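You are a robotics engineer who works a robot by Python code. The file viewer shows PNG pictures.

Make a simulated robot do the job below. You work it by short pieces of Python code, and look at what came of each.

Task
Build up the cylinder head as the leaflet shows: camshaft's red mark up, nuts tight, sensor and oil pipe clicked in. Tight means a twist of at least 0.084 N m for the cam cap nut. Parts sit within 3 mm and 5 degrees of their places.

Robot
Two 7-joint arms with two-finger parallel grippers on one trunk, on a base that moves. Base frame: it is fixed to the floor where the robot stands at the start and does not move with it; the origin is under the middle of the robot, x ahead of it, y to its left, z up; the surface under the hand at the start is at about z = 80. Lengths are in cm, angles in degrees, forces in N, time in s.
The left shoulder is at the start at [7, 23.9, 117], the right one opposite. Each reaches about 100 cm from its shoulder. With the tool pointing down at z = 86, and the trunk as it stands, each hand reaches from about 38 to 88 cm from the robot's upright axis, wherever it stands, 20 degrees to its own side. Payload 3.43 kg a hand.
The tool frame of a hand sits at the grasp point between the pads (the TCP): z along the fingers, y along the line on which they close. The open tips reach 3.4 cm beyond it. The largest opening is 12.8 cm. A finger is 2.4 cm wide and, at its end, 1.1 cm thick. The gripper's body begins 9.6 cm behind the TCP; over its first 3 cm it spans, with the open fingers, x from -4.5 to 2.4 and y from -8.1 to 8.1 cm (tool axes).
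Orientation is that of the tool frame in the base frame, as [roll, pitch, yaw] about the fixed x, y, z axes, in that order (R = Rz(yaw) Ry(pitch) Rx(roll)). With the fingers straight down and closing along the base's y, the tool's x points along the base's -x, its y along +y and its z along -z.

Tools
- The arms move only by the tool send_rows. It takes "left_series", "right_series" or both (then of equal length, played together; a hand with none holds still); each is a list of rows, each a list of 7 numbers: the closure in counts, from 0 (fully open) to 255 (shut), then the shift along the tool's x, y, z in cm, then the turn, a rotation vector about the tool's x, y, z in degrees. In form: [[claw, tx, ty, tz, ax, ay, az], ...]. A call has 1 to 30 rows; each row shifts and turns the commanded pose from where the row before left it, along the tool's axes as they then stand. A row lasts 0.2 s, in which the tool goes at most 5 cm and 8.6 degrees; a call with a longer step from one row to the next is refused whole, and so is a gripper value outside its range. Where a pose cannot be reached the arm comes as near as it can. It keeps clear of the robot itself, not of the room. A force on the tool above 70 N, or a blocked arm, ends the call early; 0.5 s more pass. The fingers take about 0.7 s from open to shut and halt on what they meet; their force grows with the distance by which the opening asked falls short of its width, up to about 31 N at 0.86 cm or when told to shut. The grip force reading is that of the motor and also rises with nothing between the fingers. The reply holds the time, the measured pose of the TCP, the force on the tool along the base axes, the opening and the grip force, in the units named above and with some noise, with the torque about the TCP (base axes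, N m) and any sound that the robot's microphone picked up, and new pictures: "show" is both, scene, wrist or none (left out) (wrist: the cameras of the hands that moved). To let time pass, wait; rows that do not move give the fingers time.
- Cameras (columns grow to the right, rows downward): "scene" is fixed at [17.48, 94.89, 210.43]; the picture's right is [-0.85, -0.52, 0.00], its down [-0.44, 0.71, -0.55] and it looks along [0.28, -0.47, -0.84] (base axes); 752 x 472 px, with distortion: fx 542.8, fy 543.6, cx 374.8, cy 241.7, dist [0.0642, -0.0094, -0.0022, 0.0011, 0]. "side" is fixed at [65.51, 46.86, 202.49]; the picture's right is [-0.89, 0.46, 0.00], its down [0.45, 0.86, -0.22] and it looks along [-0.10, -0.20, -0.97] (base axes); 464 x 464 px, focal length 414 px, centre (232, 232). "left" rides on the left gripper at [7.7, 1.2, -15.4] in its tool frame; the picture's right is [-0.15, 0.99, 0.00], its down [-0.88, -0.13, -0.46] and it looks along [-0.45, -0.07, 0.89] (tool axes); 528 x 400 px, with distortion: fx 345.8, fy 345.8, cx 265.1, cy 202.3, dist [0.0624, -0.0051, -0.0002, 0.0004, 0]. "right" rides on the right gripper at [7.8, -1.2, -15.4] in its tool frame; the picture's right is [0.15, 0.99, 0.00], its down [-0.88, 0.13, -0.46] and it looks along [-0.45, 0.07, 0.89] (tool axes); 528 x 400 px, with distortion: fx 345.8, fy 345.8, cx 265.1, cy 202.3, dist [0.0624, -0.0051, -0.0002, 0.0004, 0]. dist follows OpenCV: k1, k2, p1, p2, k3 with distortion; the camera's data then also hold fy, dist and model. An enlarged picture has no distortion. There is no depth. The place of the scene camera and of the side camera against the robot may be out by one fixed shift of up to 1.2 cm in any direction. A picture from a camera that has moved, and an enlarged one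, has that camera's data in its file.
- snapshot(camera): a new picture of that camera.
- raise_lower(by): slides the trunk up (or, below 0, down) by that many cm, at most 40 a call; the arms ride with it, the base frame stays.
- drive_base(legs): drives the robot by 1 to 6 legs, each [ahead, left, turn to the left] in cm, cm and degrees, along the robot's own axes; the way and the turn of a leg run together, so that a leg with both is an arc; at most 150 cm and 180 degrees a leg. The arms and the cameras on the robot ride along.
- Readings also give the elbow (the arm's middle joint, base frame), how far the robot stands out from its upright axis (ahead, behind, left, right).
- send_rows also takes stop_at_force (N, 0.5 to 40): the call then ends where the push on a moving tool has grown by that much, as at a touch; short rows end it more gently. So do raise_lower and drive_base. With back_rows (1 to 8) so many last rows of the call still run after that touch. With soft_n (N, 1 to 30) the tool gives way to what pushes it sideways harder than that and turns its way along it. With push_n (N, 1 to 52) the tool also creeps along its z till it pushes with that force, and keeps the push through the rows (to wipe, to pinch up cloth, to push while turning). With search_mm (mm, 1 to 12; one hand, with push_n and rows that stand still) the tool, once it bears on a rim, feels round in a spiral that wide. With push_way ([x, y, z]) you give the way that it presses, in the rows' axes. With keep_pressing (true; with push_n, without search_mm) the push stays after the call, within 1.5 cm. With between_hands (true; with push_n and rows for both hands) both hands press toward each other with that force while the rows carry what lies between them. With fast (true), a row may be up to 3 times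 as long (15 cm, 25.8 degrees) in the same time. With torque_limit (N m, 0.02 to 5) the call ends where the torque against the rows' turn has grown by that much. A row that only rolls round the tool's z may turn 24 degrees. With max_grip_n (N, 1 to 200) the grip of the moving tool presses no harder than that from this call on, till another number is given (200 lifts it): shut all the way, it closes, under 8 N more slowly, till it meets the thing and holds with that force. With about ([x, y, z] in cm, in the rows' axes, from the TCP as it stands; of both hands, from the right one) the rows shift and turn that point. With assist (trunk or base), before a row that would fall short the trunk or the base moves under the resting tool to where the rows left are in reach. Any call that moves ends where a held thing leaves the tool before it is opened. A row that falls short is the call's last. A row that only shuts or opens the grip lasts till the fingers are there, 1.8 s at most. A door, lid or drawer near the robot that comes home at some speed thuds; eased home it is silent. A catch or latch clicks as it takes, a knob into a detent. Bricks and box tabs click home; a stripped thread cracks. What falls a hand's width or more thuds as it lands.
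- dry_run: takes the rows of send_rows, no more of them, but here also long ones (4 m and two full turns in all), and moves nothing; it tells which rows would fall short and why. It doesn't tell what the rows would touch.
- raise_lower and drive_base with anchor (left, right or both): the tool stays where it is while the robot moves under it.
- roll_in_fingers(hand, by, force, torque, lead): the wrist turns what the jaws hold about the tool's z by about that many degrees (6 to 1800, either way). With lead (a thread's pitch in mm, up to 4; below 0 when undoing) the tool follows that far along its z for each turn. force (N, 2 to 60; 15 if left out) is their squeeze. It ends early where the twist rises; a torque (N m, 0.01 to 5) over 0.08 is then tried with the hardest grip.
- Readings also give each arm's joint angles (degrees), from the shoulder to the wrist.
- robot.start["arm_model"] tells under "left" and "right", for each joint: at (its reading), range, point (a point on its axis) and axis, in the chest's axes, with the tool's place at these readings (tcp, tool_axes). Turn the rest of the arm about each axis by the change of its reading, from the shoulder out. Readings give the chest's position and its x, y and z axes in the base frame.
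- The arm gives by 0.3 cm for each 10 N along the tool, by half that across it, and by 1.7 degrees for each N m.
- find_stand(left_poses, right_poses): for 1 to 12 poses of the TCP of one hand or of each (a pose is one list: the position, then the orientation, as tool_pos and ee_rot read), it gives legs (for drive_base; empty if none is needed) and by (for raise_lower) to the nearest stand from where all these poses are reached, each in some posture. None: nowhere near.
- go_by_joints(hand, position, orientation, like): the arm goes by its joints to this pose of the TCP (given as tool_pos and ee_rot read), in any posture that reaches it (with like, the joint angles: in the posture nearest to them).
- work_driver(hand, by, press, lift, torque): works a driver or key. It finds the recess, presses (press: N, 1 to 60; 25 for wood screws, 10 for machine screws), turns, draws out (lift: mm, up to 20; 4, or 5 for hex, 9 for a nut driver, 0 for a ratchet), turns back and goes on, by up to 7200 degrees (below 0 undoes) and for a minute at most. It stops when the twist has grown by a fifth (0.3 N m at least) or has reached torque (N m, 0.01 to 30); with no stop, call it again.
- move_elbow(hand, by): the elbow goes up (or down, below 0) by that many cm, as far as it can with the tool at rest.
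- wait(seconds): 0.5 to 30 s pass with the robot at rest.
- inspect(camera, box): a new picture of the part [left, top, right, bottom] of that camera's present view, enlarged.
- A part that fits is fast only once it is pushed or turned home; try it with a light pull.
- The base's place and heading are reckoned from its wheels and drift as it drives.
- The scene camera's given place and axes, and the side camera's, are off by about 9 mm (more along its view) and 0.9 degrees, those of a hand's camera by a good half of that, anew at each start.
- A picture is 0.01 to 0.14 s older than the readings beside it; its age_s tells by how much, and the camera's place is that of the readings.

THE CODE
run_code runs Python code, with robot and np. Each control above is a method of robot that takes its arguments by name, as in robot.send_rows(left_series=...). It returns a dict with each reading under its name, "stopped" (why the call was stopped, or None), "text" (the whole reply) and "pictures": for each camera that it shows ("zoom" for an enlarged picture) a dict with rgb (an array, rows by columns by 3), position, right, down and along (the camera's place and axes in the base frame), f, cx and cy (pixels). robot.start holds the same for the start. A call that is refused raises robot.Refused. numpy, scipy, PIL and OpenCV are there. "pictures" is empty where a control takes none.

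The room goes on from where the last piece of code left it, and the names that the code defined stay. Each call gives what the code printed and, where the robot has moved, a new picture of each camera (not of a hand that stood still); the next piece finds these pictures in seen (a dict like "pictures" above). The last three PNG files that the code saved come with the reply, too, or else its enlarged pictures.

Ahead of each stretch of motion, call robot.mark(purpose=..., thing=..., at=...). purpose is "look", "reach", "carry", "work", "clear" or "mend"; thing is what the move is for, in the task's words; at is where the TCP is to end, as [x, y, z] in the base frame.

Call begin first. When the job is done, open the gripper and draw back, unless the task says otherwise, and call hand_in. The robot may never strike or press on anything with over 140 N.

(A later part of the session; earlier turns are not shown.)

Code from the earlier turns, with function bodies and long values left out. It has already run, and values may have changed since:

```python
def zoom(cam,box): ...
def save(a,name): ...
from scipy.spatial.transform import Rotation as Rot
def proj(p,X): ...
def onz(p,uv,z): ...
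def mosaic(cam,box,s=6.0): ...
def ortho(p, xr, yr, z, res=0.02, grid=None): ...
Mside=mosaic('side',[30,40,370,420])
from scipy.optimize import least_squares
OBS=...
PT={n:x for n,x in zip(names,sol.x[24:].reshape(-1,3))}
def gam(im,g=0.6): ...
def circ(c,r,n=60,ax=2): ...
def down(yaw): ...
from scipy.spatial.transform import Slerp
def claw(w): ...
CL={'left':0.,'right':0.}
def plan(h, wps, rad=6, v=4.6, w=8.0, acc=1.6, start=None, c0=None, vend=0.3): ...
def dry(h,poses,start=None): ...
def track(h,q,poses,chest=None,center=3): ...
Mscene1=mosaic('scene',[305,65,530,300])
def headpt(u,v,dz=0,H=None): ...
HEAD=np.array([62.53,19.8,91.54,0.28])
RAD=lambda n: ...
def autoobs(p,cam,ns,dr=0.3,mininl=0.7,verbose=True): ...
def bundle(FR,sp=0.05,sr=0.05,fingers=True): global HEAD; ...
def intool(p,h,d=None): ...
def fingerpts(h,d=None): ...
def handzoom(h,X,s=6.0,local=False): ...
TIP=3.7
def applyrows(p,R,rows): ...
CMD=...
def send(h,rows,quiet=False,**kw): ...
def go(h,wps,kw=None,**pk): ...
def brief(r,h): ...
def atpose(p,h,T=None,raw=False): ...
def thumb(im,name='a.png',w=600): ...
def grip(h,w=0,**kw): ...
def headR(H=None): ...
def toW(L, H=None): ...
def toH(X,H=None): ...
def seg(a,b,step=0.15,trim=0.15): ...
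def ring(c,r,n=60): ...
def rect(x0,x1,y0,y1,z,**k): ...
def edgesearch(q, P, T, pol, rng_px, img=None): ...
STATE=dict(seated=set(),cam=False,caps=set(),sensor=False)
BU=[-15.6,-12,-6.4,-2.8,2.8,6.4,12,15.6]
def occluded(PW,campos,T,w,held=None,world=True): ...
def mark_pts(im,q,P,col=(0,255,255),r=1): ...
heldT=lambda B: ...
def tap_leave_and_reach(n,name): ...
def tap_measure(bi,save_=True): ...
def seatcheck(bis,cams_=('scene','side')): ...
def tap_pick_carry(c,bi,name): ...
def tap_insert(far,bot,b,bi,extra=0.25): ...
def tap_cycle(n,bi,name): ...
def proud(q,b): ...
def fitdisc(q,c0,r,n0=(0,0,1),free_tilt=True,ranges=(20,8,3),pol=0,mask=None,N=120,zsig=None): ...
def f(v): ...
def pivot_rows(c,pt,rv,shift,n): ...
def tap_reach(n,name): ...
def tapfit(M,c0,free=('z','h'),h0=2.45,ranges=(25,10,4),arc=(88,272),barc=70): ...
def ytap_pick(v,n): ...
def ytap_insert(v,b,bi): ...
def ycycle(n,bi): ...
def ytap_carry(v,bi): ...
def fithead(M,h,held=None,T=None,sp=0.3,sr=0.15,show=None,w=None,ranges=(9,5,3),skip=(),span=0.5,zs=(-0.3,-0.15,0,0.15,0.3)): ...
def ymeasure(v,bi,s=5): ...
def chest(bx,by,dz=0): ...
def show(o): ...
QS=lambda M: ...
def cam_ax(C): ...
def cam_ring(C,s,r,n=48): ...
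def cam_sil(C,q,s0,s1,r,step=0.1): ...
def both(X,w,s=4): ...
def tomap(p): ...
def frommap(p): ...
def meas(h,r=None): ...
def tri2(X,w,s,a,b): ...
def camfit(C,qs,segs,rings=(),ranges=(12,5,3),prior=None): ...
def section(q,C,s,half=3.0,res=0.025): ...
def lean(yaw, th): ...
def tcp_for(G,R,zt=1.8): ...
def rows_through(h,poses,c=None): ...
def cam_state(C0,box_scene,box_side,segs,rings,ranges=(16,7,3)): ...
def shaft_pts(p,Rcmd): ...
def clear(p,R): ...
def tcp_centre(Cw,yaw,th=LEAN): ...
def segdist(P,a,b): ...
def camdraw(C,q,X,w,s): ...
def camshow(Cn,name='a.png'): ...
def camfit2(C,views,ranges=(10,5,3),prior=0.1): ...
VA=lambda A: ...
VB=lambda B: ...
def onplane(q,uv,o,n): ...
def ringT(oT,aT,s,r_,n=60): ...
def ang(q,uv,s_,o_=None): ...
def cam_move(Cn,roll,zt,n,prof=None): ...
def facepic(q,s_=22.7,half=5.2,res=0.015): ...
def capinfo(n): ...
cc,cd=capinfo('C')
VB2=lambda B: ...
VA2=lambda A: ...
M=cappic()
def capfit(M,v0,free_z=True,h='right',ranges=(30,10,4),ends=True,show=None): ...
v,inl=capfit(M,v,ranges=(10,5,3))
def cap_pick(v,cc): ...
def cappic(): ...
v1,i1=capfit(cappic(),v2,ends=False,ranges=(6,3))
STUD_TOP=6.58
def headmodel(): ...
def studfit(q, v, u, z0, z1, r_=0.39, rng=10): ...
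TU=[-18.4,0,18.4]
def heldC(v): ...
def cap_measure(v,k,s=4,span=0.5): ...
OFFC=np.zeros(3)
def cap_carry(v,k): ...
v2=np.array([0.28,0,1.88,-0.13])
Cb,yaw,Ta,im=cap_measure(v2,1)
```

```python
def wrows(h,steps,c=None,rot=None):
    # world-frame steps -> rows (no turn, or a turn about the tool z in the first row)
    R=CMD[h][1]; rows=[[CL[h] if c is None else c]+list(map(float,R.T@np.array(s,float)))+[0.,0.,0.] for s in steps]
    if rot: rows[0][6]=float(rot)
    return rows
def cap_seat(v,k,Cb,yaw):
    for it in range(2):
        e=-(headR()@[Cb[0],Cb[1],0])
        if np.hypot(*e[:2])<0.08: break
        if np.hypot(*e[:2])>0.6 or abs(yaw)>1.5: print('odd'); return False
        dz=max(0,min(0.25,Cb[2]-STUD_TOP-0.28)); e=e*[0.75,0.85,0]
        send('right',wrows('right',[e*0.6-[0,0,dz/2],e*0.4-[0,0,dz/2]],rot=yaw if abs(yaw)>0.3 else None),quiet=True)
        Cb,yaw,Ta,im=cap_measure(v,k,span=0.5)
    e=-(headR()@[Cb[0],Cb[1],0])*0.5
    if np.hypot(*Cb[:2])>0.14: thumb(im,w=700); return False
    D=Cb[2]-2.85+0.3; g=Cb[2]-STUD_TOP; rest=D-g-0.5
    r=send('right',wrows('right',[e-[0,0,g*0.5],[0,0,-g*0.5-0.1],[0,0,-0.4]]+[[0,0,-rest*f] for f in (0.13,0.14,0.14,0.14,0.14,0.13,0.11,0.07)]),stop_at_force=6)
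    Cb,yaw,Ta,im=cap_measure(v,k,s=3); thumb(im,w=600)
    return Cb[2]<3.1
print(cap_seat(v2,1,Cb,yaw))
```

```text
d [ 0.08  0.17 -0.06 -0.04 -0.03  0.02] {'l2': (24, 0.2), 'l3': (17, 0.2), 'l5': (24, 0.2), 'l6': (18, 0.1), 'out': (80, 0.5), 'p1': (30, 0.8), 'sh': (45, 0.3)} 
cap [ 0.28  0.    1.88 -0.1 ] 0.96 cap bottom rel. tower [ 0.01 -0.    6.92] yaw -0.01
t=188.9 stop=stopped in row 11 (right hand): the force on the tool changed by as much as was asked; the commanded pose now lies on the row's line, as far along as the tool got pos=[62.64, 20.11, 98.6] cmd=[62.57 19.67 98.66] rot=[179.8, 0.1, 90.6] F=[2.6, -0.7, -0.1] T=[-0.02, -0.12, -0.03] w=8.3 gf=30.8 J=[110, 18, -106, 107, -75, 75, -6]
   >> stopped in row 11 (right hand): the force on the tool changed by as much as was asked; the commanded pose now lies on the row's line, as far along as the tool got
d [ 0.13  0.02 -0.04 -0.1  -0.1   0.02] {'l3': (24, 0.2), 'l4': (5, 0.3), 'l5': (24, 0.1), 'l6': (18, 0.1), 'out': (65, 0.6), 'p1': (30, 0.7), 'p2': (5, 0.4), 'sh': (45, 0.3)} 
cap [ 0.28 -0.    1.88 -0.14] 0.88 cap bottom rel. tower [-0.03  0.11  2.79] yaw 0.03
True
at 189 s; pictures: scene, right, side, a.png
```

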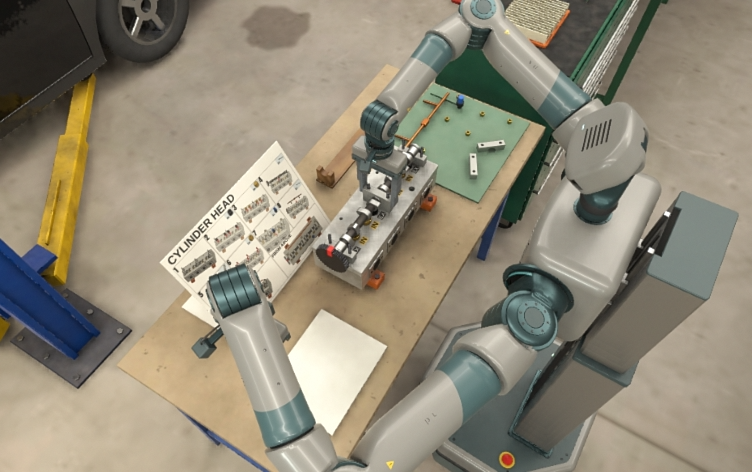

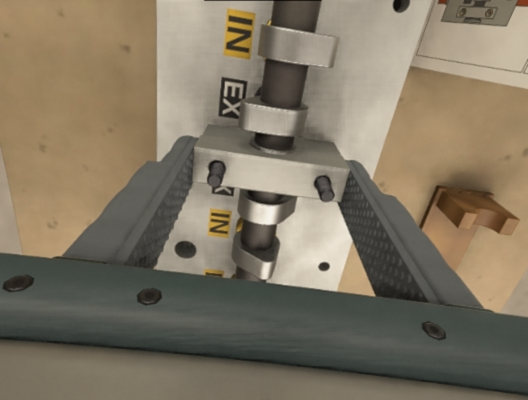

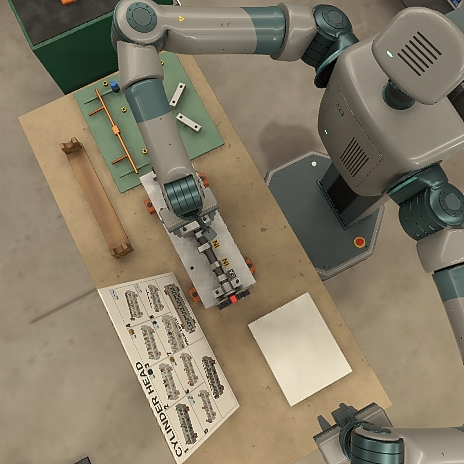

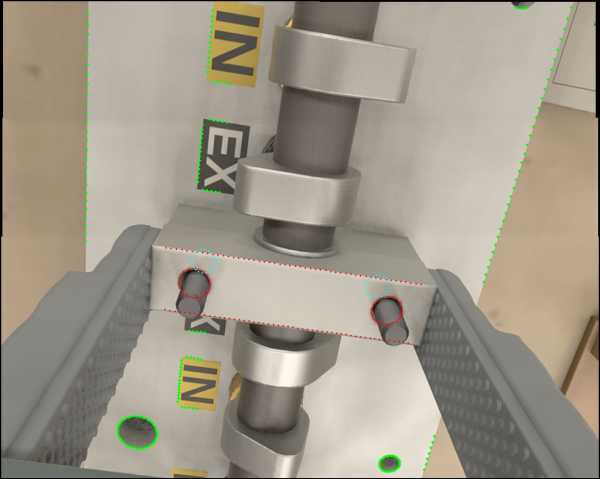

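```python
STATE['caps'].add(1); CMD['right']=(Ta[0]*0+CMD['right'][0]+[0.07,0,-0.03],CMD['right'][1]); OFFC=np.array([-0.07,-0.15,0.05])
def cap_next(n):
    p0,R0=CMD['right']; cc,cd=capinfo(n); yaw=cd-90 if cd>90 else cd+90; Rc=down(yaw); hov=np.r_[cc[:2]-Rc[:2,0]*0.12,cc[2]-1.6+TIP+2.6]
    Rm=Slerp([0,1],Rot.from_matrix([R0,Rc]))(0.9).as_matrix()
    W=[([p0[0],p0[1],106],R0),([hov[0],hov[1]+2,105],Rm),(hov+[0,0,6],Rc),(hov+[0,0,0.8],Rc)]
    rows,P,Rr=plan('right',W,rad=[(3,5),(10,7),(3,3)],start=CMD['right'],c0=claw(9.8),vend=0.6)
    t=dry('right',[(P[i],Rr[i]) for i in range(2,len(P),2)]+[(hov-[0,0,2.6],Rc)],start=CMD['right'])['text']
    if not t.startswith('every'): print(t); return None,cc
    robot.mark(purpose='clear',thing='cam cap',at=[p0[0],p0[1],106]); grip('right',9.8,quiet=True)
    robot.mark(purpose='reach',thing='cam cap',at=(hov-[0,0,2.6]).tolist())
    c=rows[-1][0]; r=send('right',rows+[[c,0,0,dz,0,0,0] for dz in (0.45,0.25,0.1)])
    M=cappic(); v,inl=capfit(M,[0.12,0,4.7,0],ranges=(35,12,4)); print('hover',v,inl); thumb(M['rgb'],w=500)
    return (v if inl>0.45 and abs(v[1])<0.55 and abs(v[2]-4.7)<0.5 else None),cc
v,cc=cap_next('B')
if v is not None:
    v2=cap_pick(v,cc)
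    if v2 is not None:
        r=cap_carry(v2,2); Cb,yaw,Ta,im=cap_measure(v2,2); thumb(im,w=900)
```

```text
t=194.7 stop=None pos=[49.38, -13.81, 87.2] cmd=[ 49.37 -14.09  87.31] rot=[179.8, -0.1, 28.7] F=[0.0, 0.5, -0.1] T=[0.02, 0.0, -0.02] w=9.82 gf=0.2 J=[106, 71, -122, 136, -98, 75, 36]
hover [ 0.24  0.01  4.56 -0.08] 0.7161016949152542
before [ 0.03 -0.01  2.24 -0.  ] 0.52 gripped [ 0.01  0.01  2.24 -0.02] 0.54 8.33 [-0.4, 0.5, 0.0]
t=202.5 stop=None pos=[62.65, 38.55, 103.64] cmd=[ 62.5   38.08 103.46] rot=[180.0, 0.1, 90.5] F=[0.0, 0.3, -0.2] T=[0.02, 0.02, 0.03] w=8.33 gf=30.9 J=[111, -6, -101, 83, -67, 81, -6]
d [ 0.17 -0.05  0.15  0.   -0.06 -0.02] {'l5': (5, 0.3), 'l6': (24, 0.1), 'l7': (15, 0.2), 'out': (56, 0.4), 'p2': (30, 0.7)} 
cap [ 0.    0.01  2.24 -0.03] 0.7 cap bottom rel. tower [ 0.1  -0.21  7.43] yaw -0.01
at 203 s; pictures: scene, right, side, a.png
```

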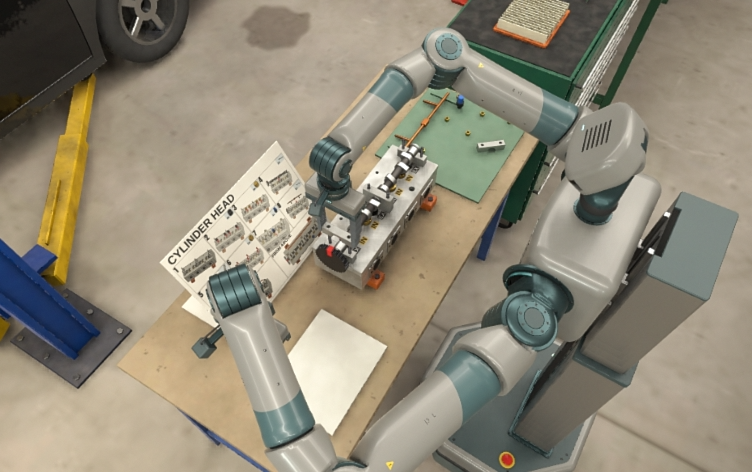

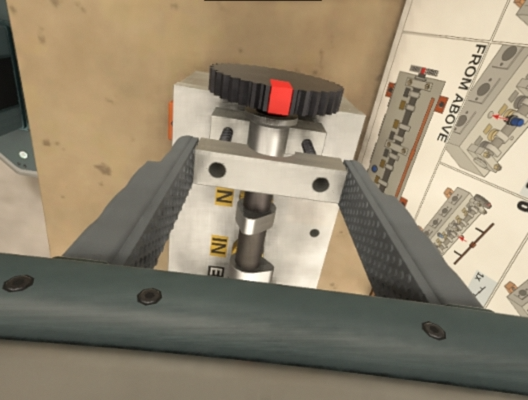

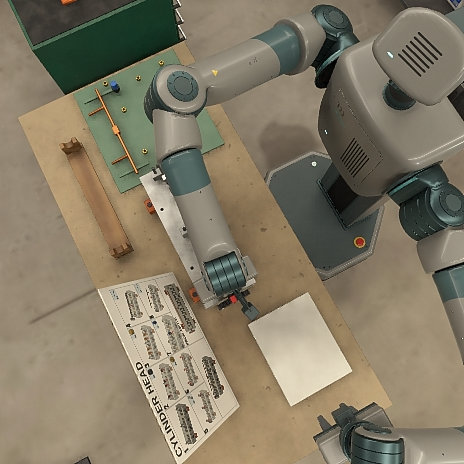

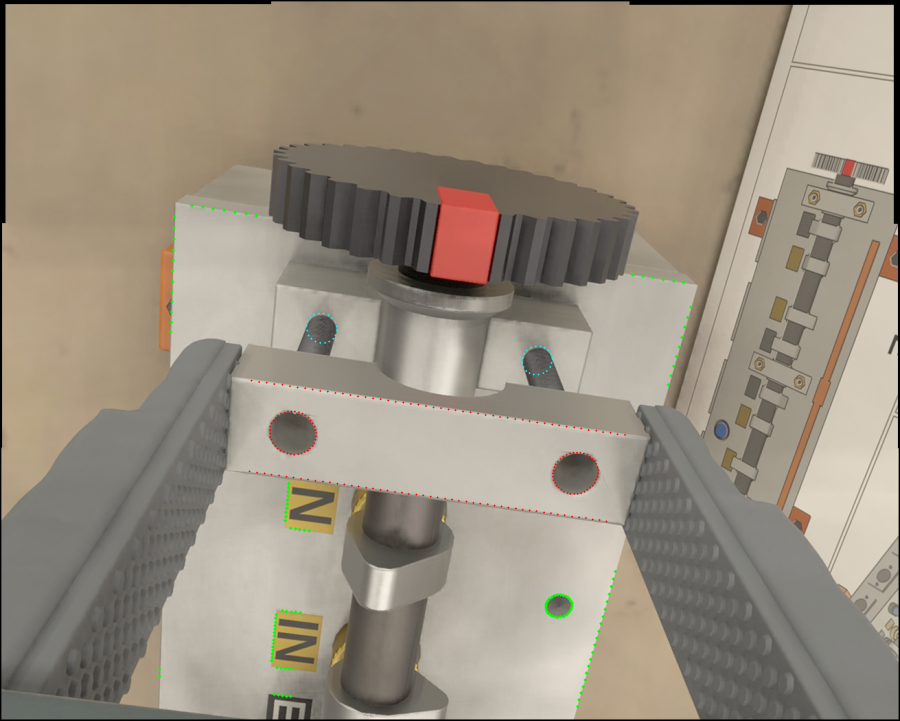

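```python
v1,i1=capfit(cappic(),v2,ends=False,ranges=(8,4,3)); print(v1,i1)
if i1>0.6: v2=v1
Cb,yaw,Ta,im=cap_measure(v2,2)
ok=cap_seat(v2,2,Cb,yaw); print(ok)
```

```text
[ 0.06  0.    2.11 -0.05] 0.8131868131868132
d [ 0.17 -0.05  0.15 -0.   -0.05 -0.02] {'l5': (4, 0.3), 'l6': (24, 0.1), 'l7': (14, 0.1), 'out': (56, 0.4), 'p2': (30, 0.7)} 
cap [ 0.06  0.    2.11 -0.04] 0.94 cap bottom rel. tower [ 0.09 -0.15  7.56] yaw -0.0
d [ 0.21 -0.1   0.13 -0.01 -0.05 -0.01] {'l6': (24, 0.1), 'l7': (15, 0.1), 'out': (53, 0.4), 'p2': (30, 0.6)} 
cap [ 0.06  0.    2.11 -0.05] 0.93 cap bottom rel. tower [ 0.06 -0.08  7.29] yaw 0.02
d [ 0.28 -0.11  0.07 -0.01 -0.05 -0.02] {'l6': (24, 0.2), 'l7': (17, 0.1), 'out': (52, 0.4), 'p2': (30, 0.7)} 
cap [ 0.06 -0.    2.11 -0.03] 0.98 cap bottom rel. tower [ 0.09 -0.02  6.98] yaw -0.01
t=206.6 stop=None pos=[62.61, 38.57, 98.91] cmd=[62.34 38.29 98.53] rot=[179.9, 0.0, 90.5] F=[2.4, -0.5, 4.5] T=[-0.01, 0.03, 0.03] w=8.33 gf=30.5 J=[108, -6, -103, 84, -71, 77, -4]
d [ 0.22 -0.05  0.33 -0.02 -0.08 -0.07] {'l7': (24, 0.2), 'l8': (5, 0.4), 'out': (33, 0.7), 'p2': (19, 0.8)} 
cap [ 0.06 -0.    2.11 -0.01] 0.91 cap bottom rel. tower [-0.02  0.05  2.81] yaw -0.08
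True
at 207 s; pictures: scene, right, side, a.png
```

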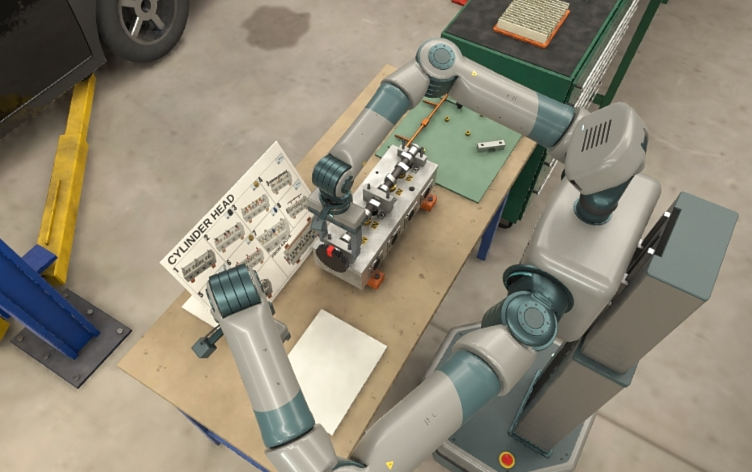

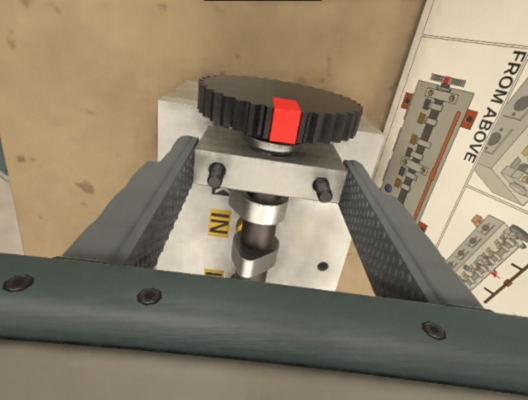

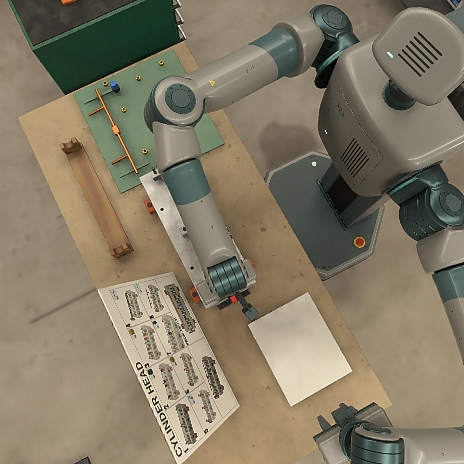

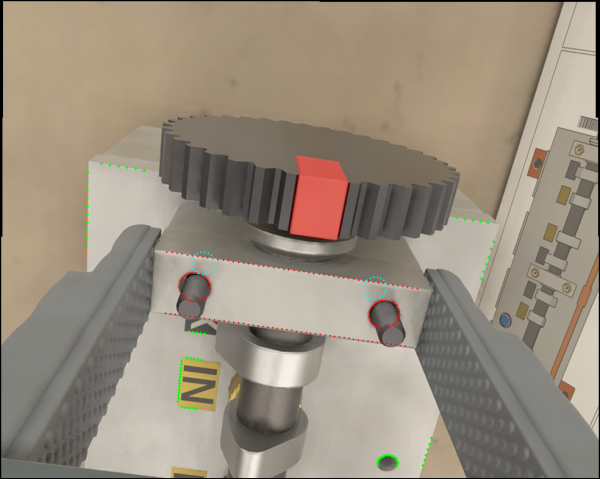

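```python
STATE['caps'].add(2); OFFC=np.array([-0.08,-0.1,-0.05])
v,cc=cap_next('A')
if v is not None:
    v2=cap_pick(v,cc)
    if v2 is not None:
        r=cap_carry(v2,0)
        v1,i1=capfit(cappic(),v2,ends=False,ranges=(8,4,3)); print(v1,i1)
        if i1>0.6: v2=v1
        Cb,yaw,Ta,im=cap_measure(v2,0); thumb(im,w=700)
        if abs(Cb[2]-7.3)<0.5: ok=cap_seat(v2,0,Cb,yaw); print(ok)
```

```text
t=213.8 stop=None pos=[48.78, -24.02, 87.34] cmd=[ 48.46 -24.36  87.3 ] rot=[-179.9, 0.1, 130.6] F=[0.0, 0.5, -0.2] T=[-0.01, -0.03, -0.02] w=9.79 gf=0.0 J=[96, 86, -107, 129, -97, 81, -87]
hover [ 0.21 -0.    4.8  -0.12] 0.597457627118644
before [ 0.04 -0.05  2.11 -0.03] 0.56 gripped [0.01 0.02 2.11 0.24] 0.59 8.33 [0.4, 0.0, -0.6]
t=221.1 stop=None pos=[62.99, 1.79, 103.03] cmd=[ 62.8    1.34 103.24] rot=[-179.9, 0.3, 91.0] F=[0.5, 0.1, -1.1] T=[0.02, -0.02, 0.01] w=8.33 gf=31.1 J=[107, 43, -96, 114, -77, 90, -21]
[0.05 0.   2.02 0.1 ] 0.8186813186813187
d [ 0.06 -0.01 -0.18 -0.01  0.02  0.07] {'l1': (24, 0.2), 'l2': (24, 0.2), 'out': (62, 0.6), 'p1': (13, 0.4)} 
cap [0.05 0.   2.02 0.13] 0.94 cap bottom rel. tower [-0.04 -0.07  7.1 ] yaw 0.19
d [ 0.15 -0.06 -0.1  -0.01  0.02  0.05] {'l1': (24, 0.1), 'l2': (24, 0.3), 'out': (62, 0.6), 'p1': (13, 0.4)} 
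cap [ 0.05 -0.    2.02  0.13] 0.97 cap bottom rel. tower [ 0.08 -0.06  6.94] yaw 0.17
d [ 0. -0. -0. -0. -0. -0.] {'l1': (24, 2.2), 'l2': (24, 2.0), 'out': (62, 1.2), 'p1': (16, 0.5)} 
cap [0.05 0.   2.02 0.13] 0.95 cap bottom rel. tower [-0.13  0.05  6.96] yaw 0.11
t=225.9 stop=stopped in row 11 (right hand): the force on the tool changed by as much as was asked; the commanded pose now lies on the row's line, as far along as the tool got pos=[63.08, 1.82, 98.77] cmd=[62.88  1.43 98.78] rot=[-179.8, 0.2, 91.0] F=[-2.7, 0.9, 0.3] T=[0.04, 0.03, -0.03] w=8.33 gf=31.4 J=[102, 43, -97, 115, -81, 88, -20]
   >> stopped in row 11 (right hand): the force on the tool changed by as much as was asked; the commanded pose now lies on the row's line, as far along as the tool got
d [ 0. -0. -0. -0. -0. -0.] {'l1': (24, 1.6), 'l2': (21, 1.7), 'out': (59, 0.7), 'p1': (11, 0.2)} 
cap [ 0.05 -0.    2.02  0.12] 0.87 cap bottom rel. tower [-0.02  0.04  2.82] yaw 0.12
True
at 226 s; pictures: scene, right, side, a.png
```

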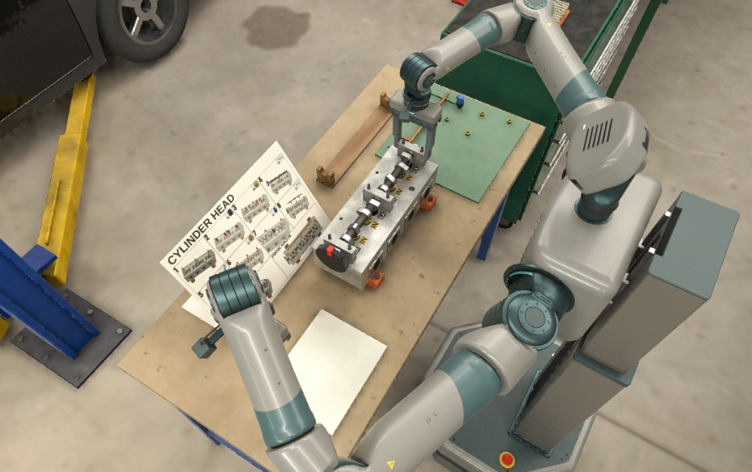

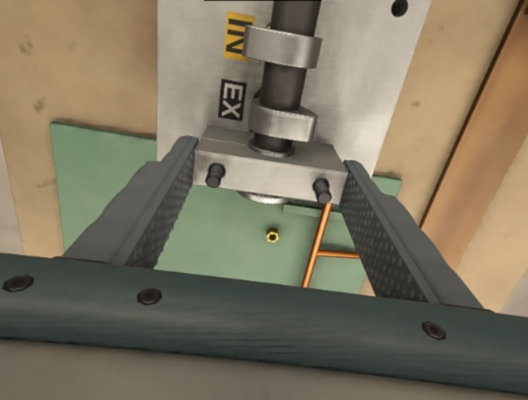

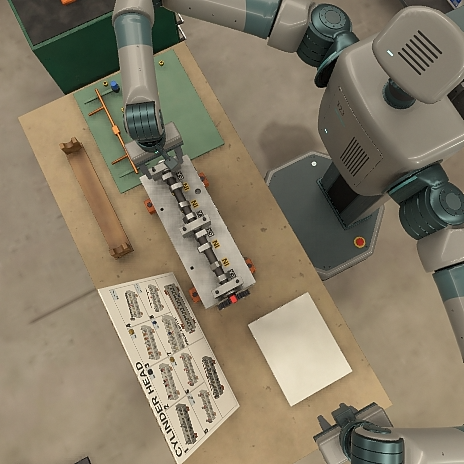

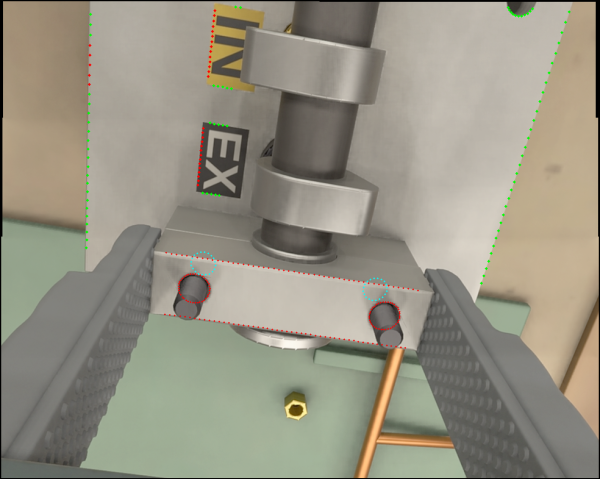

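```python
STATE['caps'].add(0)
import inspect as _i
_ls=least_squares
def least_squares(f,x0,**k):
    x0=np.array(x0,float)
    if np.abs(x0).max()<0.02: x0=x0+0.02
    return _ls(f,x0,**k)
qs0=QS(Mside); qc0=QS(Mscene1)
NUT={}
ims=[]
for n in ['n1','n2','n3','n4','n5','n6']:
    c0=onz(qs0,OBS['side'][1][n],81.5)[0]; NUT[n]=c0
    ims.append(np.vstack([ortho(q,[c0[0]-1.6,c0[0]+1.6],[c0[1]-1.6,c0[1]+1.6],81.5,0.0125)[:256,:256] for q in (qs0,qc0)]))
    print(n,c0)
save(np.hstack(ims),'a.png')
save(ortho(qs0,[54,80],[-44,-2],81.5,0.03,grid=2),'b.png')
```

```text
n1 [ 47.98 -37.64  81.5 ]
n2 [ 56.99 -36.03  81.5 ]
n3 [ 67.22 -39.21  81.5 ]
n4 [ 57.13 -25.85  81.5 ]
n5 [ 65.7  -28.02  81.5 ]
n6 [ 65.77 -12.02  81.5 ]
at 226 s; pictures: a.png, b.png
```

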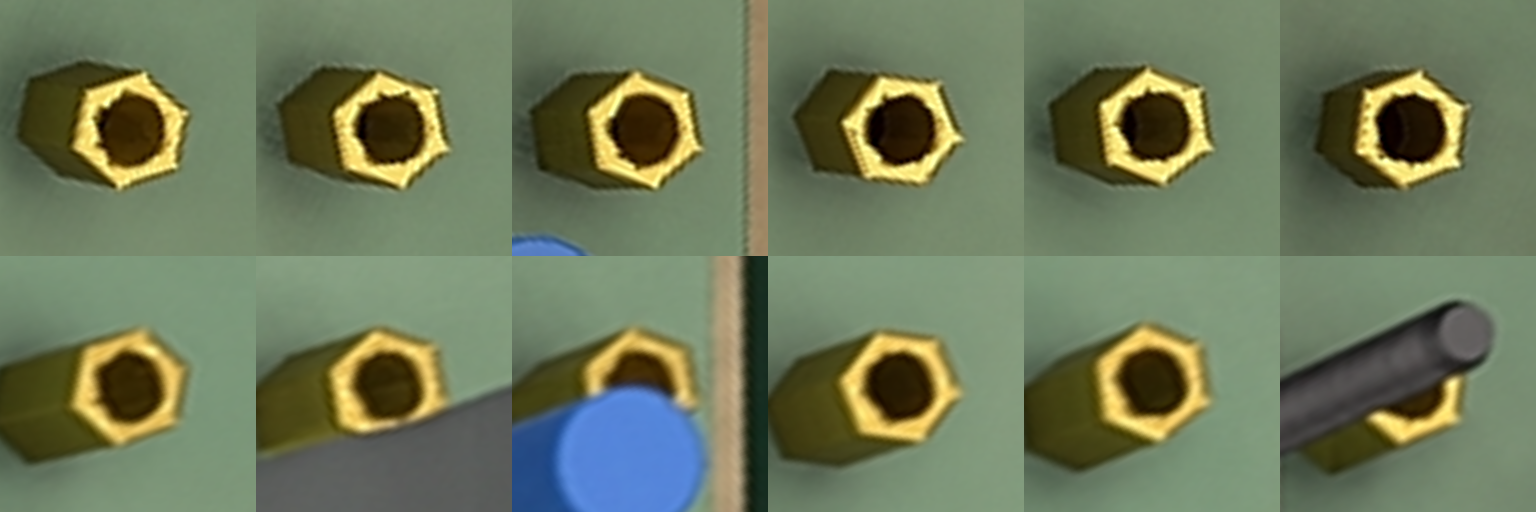

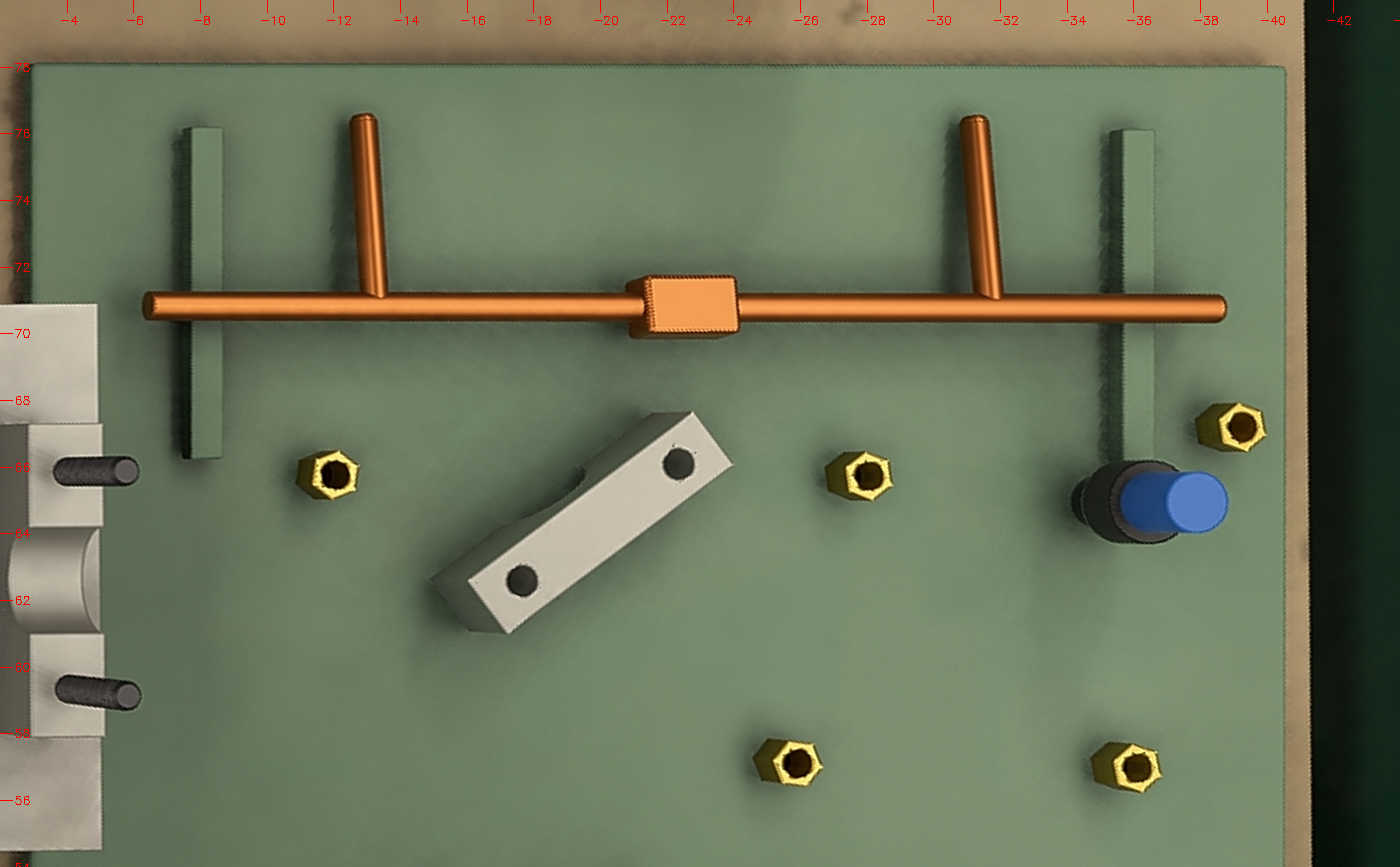

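```python
NYAW=dict(n1=105.5,n2=132.6,n3=129,n4=143,n5=129,n6=112); ZN=81.5; NH=1.2; AXX=0.05; NGZ=TIP-0.88
def nutfit(M,v0,free_z=True,ranges=(30,10,4),show=None,sides=True,AF=1.29,RH=0.415):
    qt=intool(M,'right'); img=M['rgb'].astype(np.float32); y=np.clip((img[...,0]-img[...,2])*1.3,0,255); qt['rgb']=np.repeat(y[...,None],3,2)
    P,T=ring([0,0,0],RH,48); P=[P];T=[T];pol=[1]*48; Rr=AF/np.sqrt(3)
    for k in range(6):
        if not sides and k in(1,4): continue
        a0,a1=np.radians(60*k),np.radians(60*k+60); a,b=seg([Rr*np.cos(a0),Rr*np.sin(a0),0.02],[Rr*np.cos(a1),Rr*np.sin(a1),0.02],step=0.04,trim=0.1); P.append(a);T.append(b);pol+=[-1]*len(a)
    P=np.vstack(P);T=np.vstack(T);pol=np.array(pol); v=np.array(v0,float); v0=v.copy()
    Rz=lambda v:Rot.from_euler('z',v[3],degrees=True).as_matrix()
    for rg in ranges:
        E,n,ok,g=edgesearch(qt,P@Rz(v).T+v[:3],T@Rz(v).T,pol,rg*M['f']/2075)
        s=least_squares(lambda v:np.r_[((proj(qt,P[ok]@Rz(v).T+v[:3])-E[ok])*n[ok]).sum(1),(v[2]-v0[2])*(1 if free_z else 1000)],v,loss='soft_l1',f_scale=max(0.7,rg/8)); v=s.x
    if show is not None: mark_pts(show,qt,P@Rz(v).T+v[:3],(255,0,0),0)
    return v,np.mean(abs(s.fun[:-1])<1.5)
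def nutpic(): return zoom('right',[222,128,310,194.67])
def nut_reach(n,zup=106.0,w0=None,first=None):
    p0,R0=CMD['right']; Rc=down(NYAW[n]); c=NUT[n]; hov=np.r_[c[:2]-Rc[:2,0]*AXX,ZN+NGZ+2.0]
    Rm=Slerp([0,1],Rot.from_matrix([R0,Rc]))(0.9).as_matrix(); zt=104.0
    W=[([p0[0],p0[1],zup],R0,first),([hov[0],hov[1]+(2 if hov[1]<-20 else 0),zt],Rm,2.3),(hov+[0,0,8],Rc),(hov+[0,0,0.8],Rc)]
    rows,P,Rr=plan('right',W,rad=[(3,4),(9,6),(3,3)],start=CMD['right'],c0=w0 and claw(w0),vend=0.6)
    return rows,P,Rr,hov
p0=CMD['right'][0]; rows,P,Rr,hov=nut_reach('n6',w0=9.8)
t=dry('right',[(P[i],Rr[i]) for i in range(2,len(P),2)],start=CMD['right'])['text']; print(t,np.array(rows)[:,0].round(),P[:,1:].round(0).tolist())
```

```text
every row is in reach [ 60.  60.  67. 120. 171. 209. 209. 209. 209. 209. 209.] [[1.0, 99.0], [1.0, 100.0], [1.0, 102.0], [-0.0, 105.0], [-4.0, 105.0], [-8.0, 104.0], [-11.0, 102.0], [-12.0, 98.0], [-12.0, 93.0], [-12.0, 90.0], [-12.0, 88.0], [-12.0, 87.0]]
at 226 s; pictures: scene, side
```

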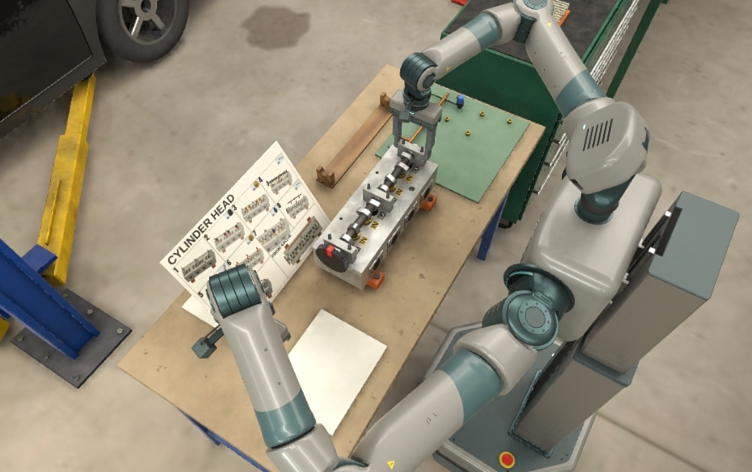

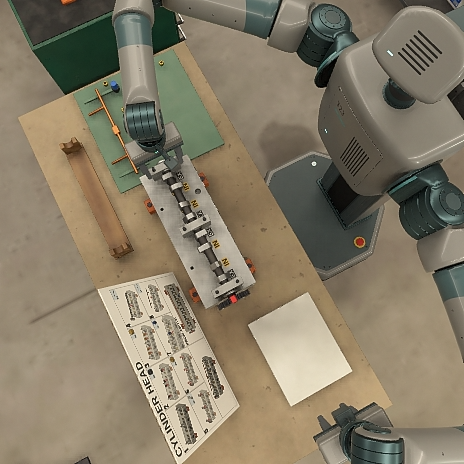

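```python
def delay_claw(rows,k,c0):
    cs=[c0]*k+[r[0] for r in rows]; out=[[cs[i]]+r[1:] for i,r in enumerate(rows)]
    for i in range(1,len(out)):
        if 0<abs(out[i][0]-out[i-1][0])<8: out[i][0]=out[i-1][0]
    return out
robot.mark(purpose='clear',thing='cam cap',at=[p0[0],p0[1],106]); grip('right',9.8,quiet=True)
robot.mark(purpose='reach',thing='cam cap nut',at=(hov-[0,0,2]).tolist())
rows=delay_claw(rows,2,claw(9.8)); c=rows[-1][0]
r=send('right',rows+[[c,0,0,dz,0,0,0] for dz in (0.45,0.25,0.1)])
M=nutpic(); im=gam(M['rgb'],0.8).copy(); v,inl=nutfit(M,[AXX,0,NGZ+2.0,0],show=im,ranges=(35,14,5,3)); print(v,inl,'implied',np.r_[NUT['n6'][:2],ZN]-CMD['right'][1]@v[:3],meas('right')[0])
print(nutfit(M,np.r_[v[:2],meas('right')[0][2]-ZN,v[3]],free_z=False,ranges=(14,5,3)))
save(im,'a.png')
```

```text
t=230.4 stop=None pos=[66.02, -11.74, 86.36] cmd=[ 65.79 -12.06  86.32] rot=[-179.9, 0.1, 112.1] F=[-0.3, -0.1, -0.2] T=[-0.01, -0.02, 0.02] w=2.24 gf=0.0 J=[91, 56, -101, 108, -93, 80, -60]
[-0.01  0.    5.18  0.64] 0.5833333333333334 implied [ 65.77 -12.01  86.68] [ 65.8  -12.16  86.36]
(array([ 0.1 , -0.02,  4.86, -0.09]), np.float64(0.4318181818181818))
at 230 s; pictures: scene, right, side, a.png
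```

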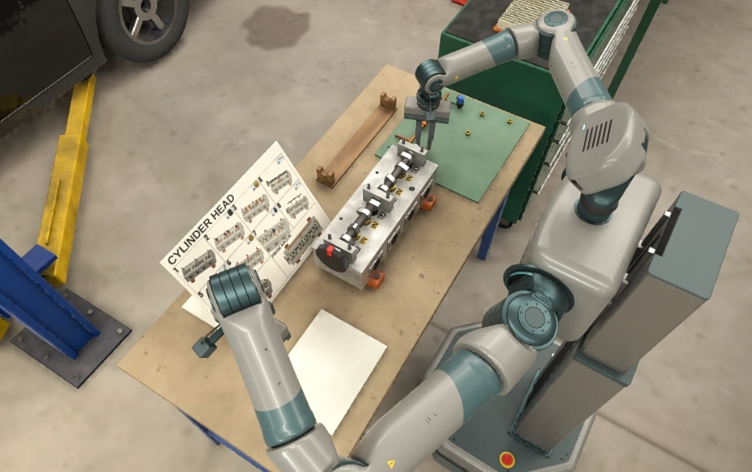

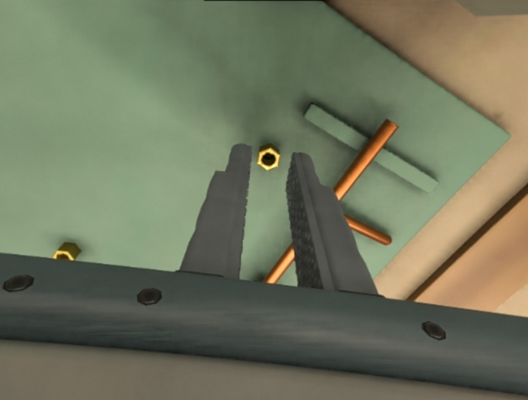

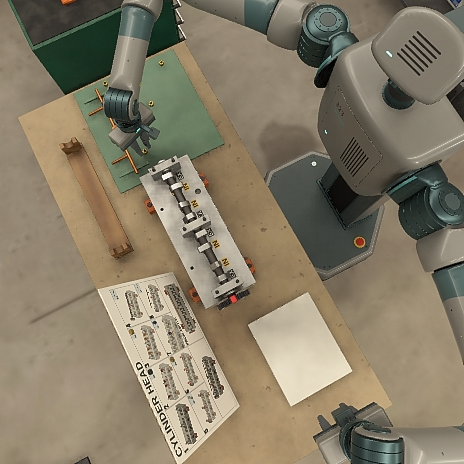

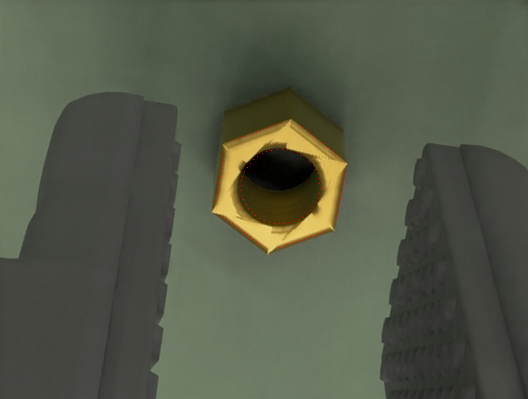

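```python
def nutfit(M,v0,free='z',ranges=(30,10,4),show=None,sides=True,AF=1.3):
    # v: top centre x,y,z, yaw, height, foot shift in x
    qt=intool(M,'right'); img=M['rgb'].astype(np.float32); y=np.clip((img[...,0]-img[...,2])/(img[...,0]+img[...,2]+8),0,0.35)*700; qt['rgb']=np.repeat(y[...,None],3,2)
    P=[];T=[];B=[];Rr=AF/np.sqrt(3)
    for k,bot in ((2,0),(3,0),(0,1),(5,1))+(((1,0),(4,2)) if sides else ()):
        a0,a1=np.radians(60*k),np.radians(60*k+60); a,b=seg([Rr*np.cos(a0),Rr*np.sin(a0),0.03],[Rr*np.cos(a1),Rr*np.sin(a1),0.03],step=0.02,trim=0.08); P.append(a);T.append(b);B+=[bot%2]*len(a)
    P=np.vstack(P);T=np.vstack(T);B=np.array(B,float)[:,None]; v=np.array(v0,float); v0=v.copy()
    Rz=lambda v:Rot.from_euler('z',v[3],degrees=True).as_matrix(); pts=lambda v:P@Rz(v).T+v[:3]+B*[v[5],0,v[4]-0.06]
    pw=np.array([0,0,0.5 if 'z' in free else 1000,0.05,0.5 if 'h' in free else 1000,0.5 if 't' in free else 1000])
    for rg in ranges:
        E,n,ok,g=edgesearch(qt,pts(v),T@Rz(v).T,np.full(len(P),-1),rg*M['f']/2075)
        s=least_squares(lambda v:np.r_[((proj(qt,pts(v)[ok])-E[ok])*n[ok]).sum(1),(v-v0)*pw],v,loss='soft_l1',f_scale=max(0.7,rg/8)); v=s.x
    if show is not None: mark_pts(show,qt,pts(v),(255,0,0),0)
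    return v,round(float(np.mean(abs(s.fun[:-6])<1.2)),2)
im=gam(M['rgb'],0.8).copy(); v,inl=nutfit(M,[0.1,0,4.86,0,1.2,0],free='zh',show=im,ranges=(12,5,3)); print(v,inl); save(im,'a.png')
print(nutfit(M,[0.1,0,4.86,0,1.2,0],free='z',ranges=(12,5,3)),nutfit(M,[0.1,0,4.86,0,1.2,0],free='h',ranges=(12,5,3)))
# depth from the mat's other features: second nut and pipe rail corners
Mw=mosaic('right',[30,90,470,290],s=3); q=atpose(Mw,'right'); im=Mw['rgb'].copy()
mark_pts(im,q,circ(NUT['n5'],0.7,24),(255,0,0),1); mark_pts(im,q,[PT['m4'],PT['pe2'],PT['ps2']],(255,0,0),2); thumb(im,'b.png',w=900)
```

```text
[ 0.17 -0.05  4.61  0.35  1.11 -0.  ] 1.0
(array([ 0.12, -0.04,  4.74,  0.37,  1.2 , -0.01]), 1.0) (array([ 0.08, -0.03,  4.86,  0.45,  1.18, -0.  ]), 0.98)
at 230 s; pictures: a.png, b.png
```

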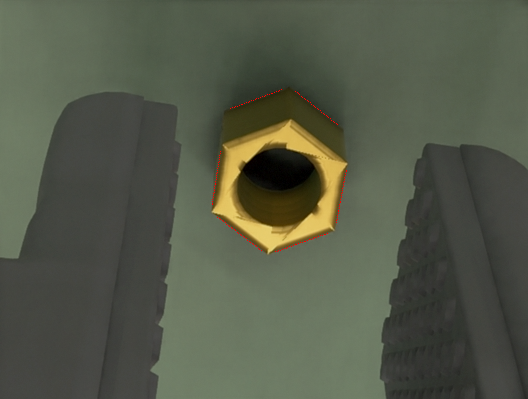

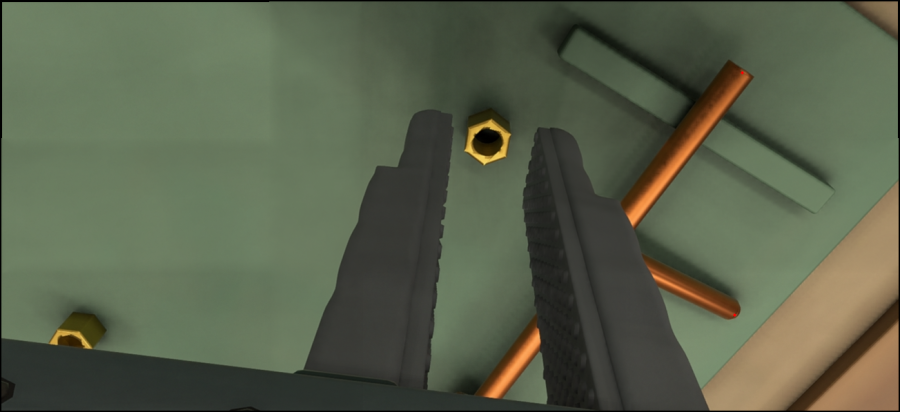

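```python
AFE=1.305
def nut_pick(v,n):
    dx,dy,dz=v[0]-AXX,v[1]+0.0,v[2]-NGZ; c=CL['right']; yw=v[3] if abs(v[3])>1 else 0
    p,R=CMD['right']; imp=np.r_[NUT[n][:2],ZN]-R@v[:3]; CMD['right']=((imp+p+meas('right')[0])/3,R)
    r=send('right',[[c,dx*.5,dy*.4,dz*.2,0,0,yw*.6],[c,dx*.3,dy*.3,dz*.33,0,0,yw*.4],[c,0,0,dz*.32,0,0,0],[c,0,0,dz*.15,0,0,0]],quiet=True,stop_at_force=4)
    if r['stopped']: brief(r,'right'); return None
    v1,i1=nutfit(nutpic(),[AXX,0,NGZ,0,1.2,0],AF=AFE,ranges=(28,10,4))
    if abs(v1[0]-AXX)>0.13 and i1>0.8:
        send('right',[[c,(v1[0]-AXX)*0.7,0,0,0,0,0]],quiet=True); print('x was',v1[0]); v1,i1=nutfit(nutpic(),np.r_[AXX,v1[1:]],AF=AFE,ranges=(20,8,4))
    r=grip('right',quiet=True)
    M=nutpic(); im=gam(M['rgb'],0.8).copy(); v2,i2=nutfit(M,np.r_[v1[0],0,v1[2],0,1.2,0],free='t',sides=False,AF=AFE,ranges=(14,6,3),show=im)
    print('before',v1,i1,'gripped',v2,i2,r['right_grip_width'],r['right_ft_force']); thumb(im,w=400)
    return v2 if 1.1<r['right_grip_width']<1.35 else None
STUDS={'1n':(0,-2.9),'1f':(0,2.9),'0n':(-18.4,-2.9),'0f':(-18.4,2.9),'2n':(18.4,-2.9),'2f':(18.4,2.9)}
def heldN(v): return lambda B:(np.hypot(B[...,0]-v[0],B[...,1])<0.9)&(B[...,2]>v[2]-0.1)&(B[...,2]<v[2]+1.35)
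def nut_measure(v,sn,s=4,span=0.5,w=None):
    M=mosaic('right',[60,0,470,275],s=s); im=gam(M['rgb']).copy()
    Ta,d,info=fithead(M,'right',heldN(v),show=im,span=span); q=atpose(M,'right',Ta); u,sv=STUDS[sn]
    for k in STUDS: mark_pts(im,q,circ(headpt(*STUDS[k],STUD_TOP),0.3,16),(0,255,255),1); mark_pts(im,q,circ(headpt(*STUDS[k],5.15),0.465,16),(255,0,255),1)
    st_=(headpt(u,sv,STUD_TOP)-Ta[0])@Ta[1]
    print('d',d,{k:x for k,x in info.items() if x[0]>8},'stud top in tool',st_); return st_,Ta,d,im
def nut_carry(v,sn,yaw=None):
    p,R=CMD['right']; Rp=R if yaw is None else down(yaw); u,sv=STUDS[sn]; t=headpt(u,sv,STUD_TOP+0.6+1.2)-Rp@v[:3]+OFFN
    robot.mark(purpose='carry',thing='cam cap nut',at=[t[0],t[1],t[2]-0.7])
    rows,P,Rr=plan('right',[([p[0],p[1],106.5],R),([t[0],t[1],106.5],Rp),(t+[0,0,0.8],Rp)],rad=[(13,7),(6,3)],start=CMD['right'],vend=0.6)
    return send('right',rows+[[255.,0,0,dz,0,0,0] for dz in (0.45,0.25,0.1)])
OFFN=np.array([-0.05,0,0])
v,inl=nutfit(M,[0.1,0,4.86,0,1.2,0],AF=AFE,ranges=(12,5,3)); print(v,inl)
v2=nut_pick(v,'n6')
if v2 is not None:
    r=nut_carry(v2,'1n'); st_,Ta,d,im=nut_measure(v2,'1n'); thumb(im,w=1000)
    M=nutpic(); im=gam(M['rgb'],0.8).copy(); print(nutfit(M,v2,free='t',sides=False,AF=AFE,ranges=(8,4,3),show=im)); mark_pts(im,atpose(M,'right',Ta),circ(headpt(0,-2.9,5.15),0.4,30),(0,255,255),0); save(im,'b.png')
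```

```text
[ 0.09 -0.04  4.82  0.39  1.2  -0.01] 1.0
before [ 0.02  0.12  2.74  0.3   1.2  -0.02] 1.0 gripped [ 0.01  0.02  2.74 -0.03  1.2  -0.02] 0.9 1.2 [0.2, -0.2, 0.0]
t=236.3 stop=None pos=[59.6, 20.39, 102.76] cmd=[ 59.78  19.81 102.76] rot=[-179.8, 0.2, 112.1] F=[0.1, -0.3, 0.1] T=[-0.01, -0.03, -0.02] w=1.2 gf=30.8 J=[105, 20, -93, 111, -76, 87, -22]
d [-0.03  0.15 -0.03 -0.09  0.04 -0.01] {'l5': (32, 0.2), 'l6': (32, 0.1), 'out': (122, 0.3), 'p2': (30, 0.5), 'sh': (25, 0.4)} stud top in tool [-0.15  0.04  4.51]
(array([ 0.01,  0.01,  2.74,  0.27,  1.2 , -0.03]), 0.87)
at 236 s; pictures: scene, right, side, a.png, b.png
```

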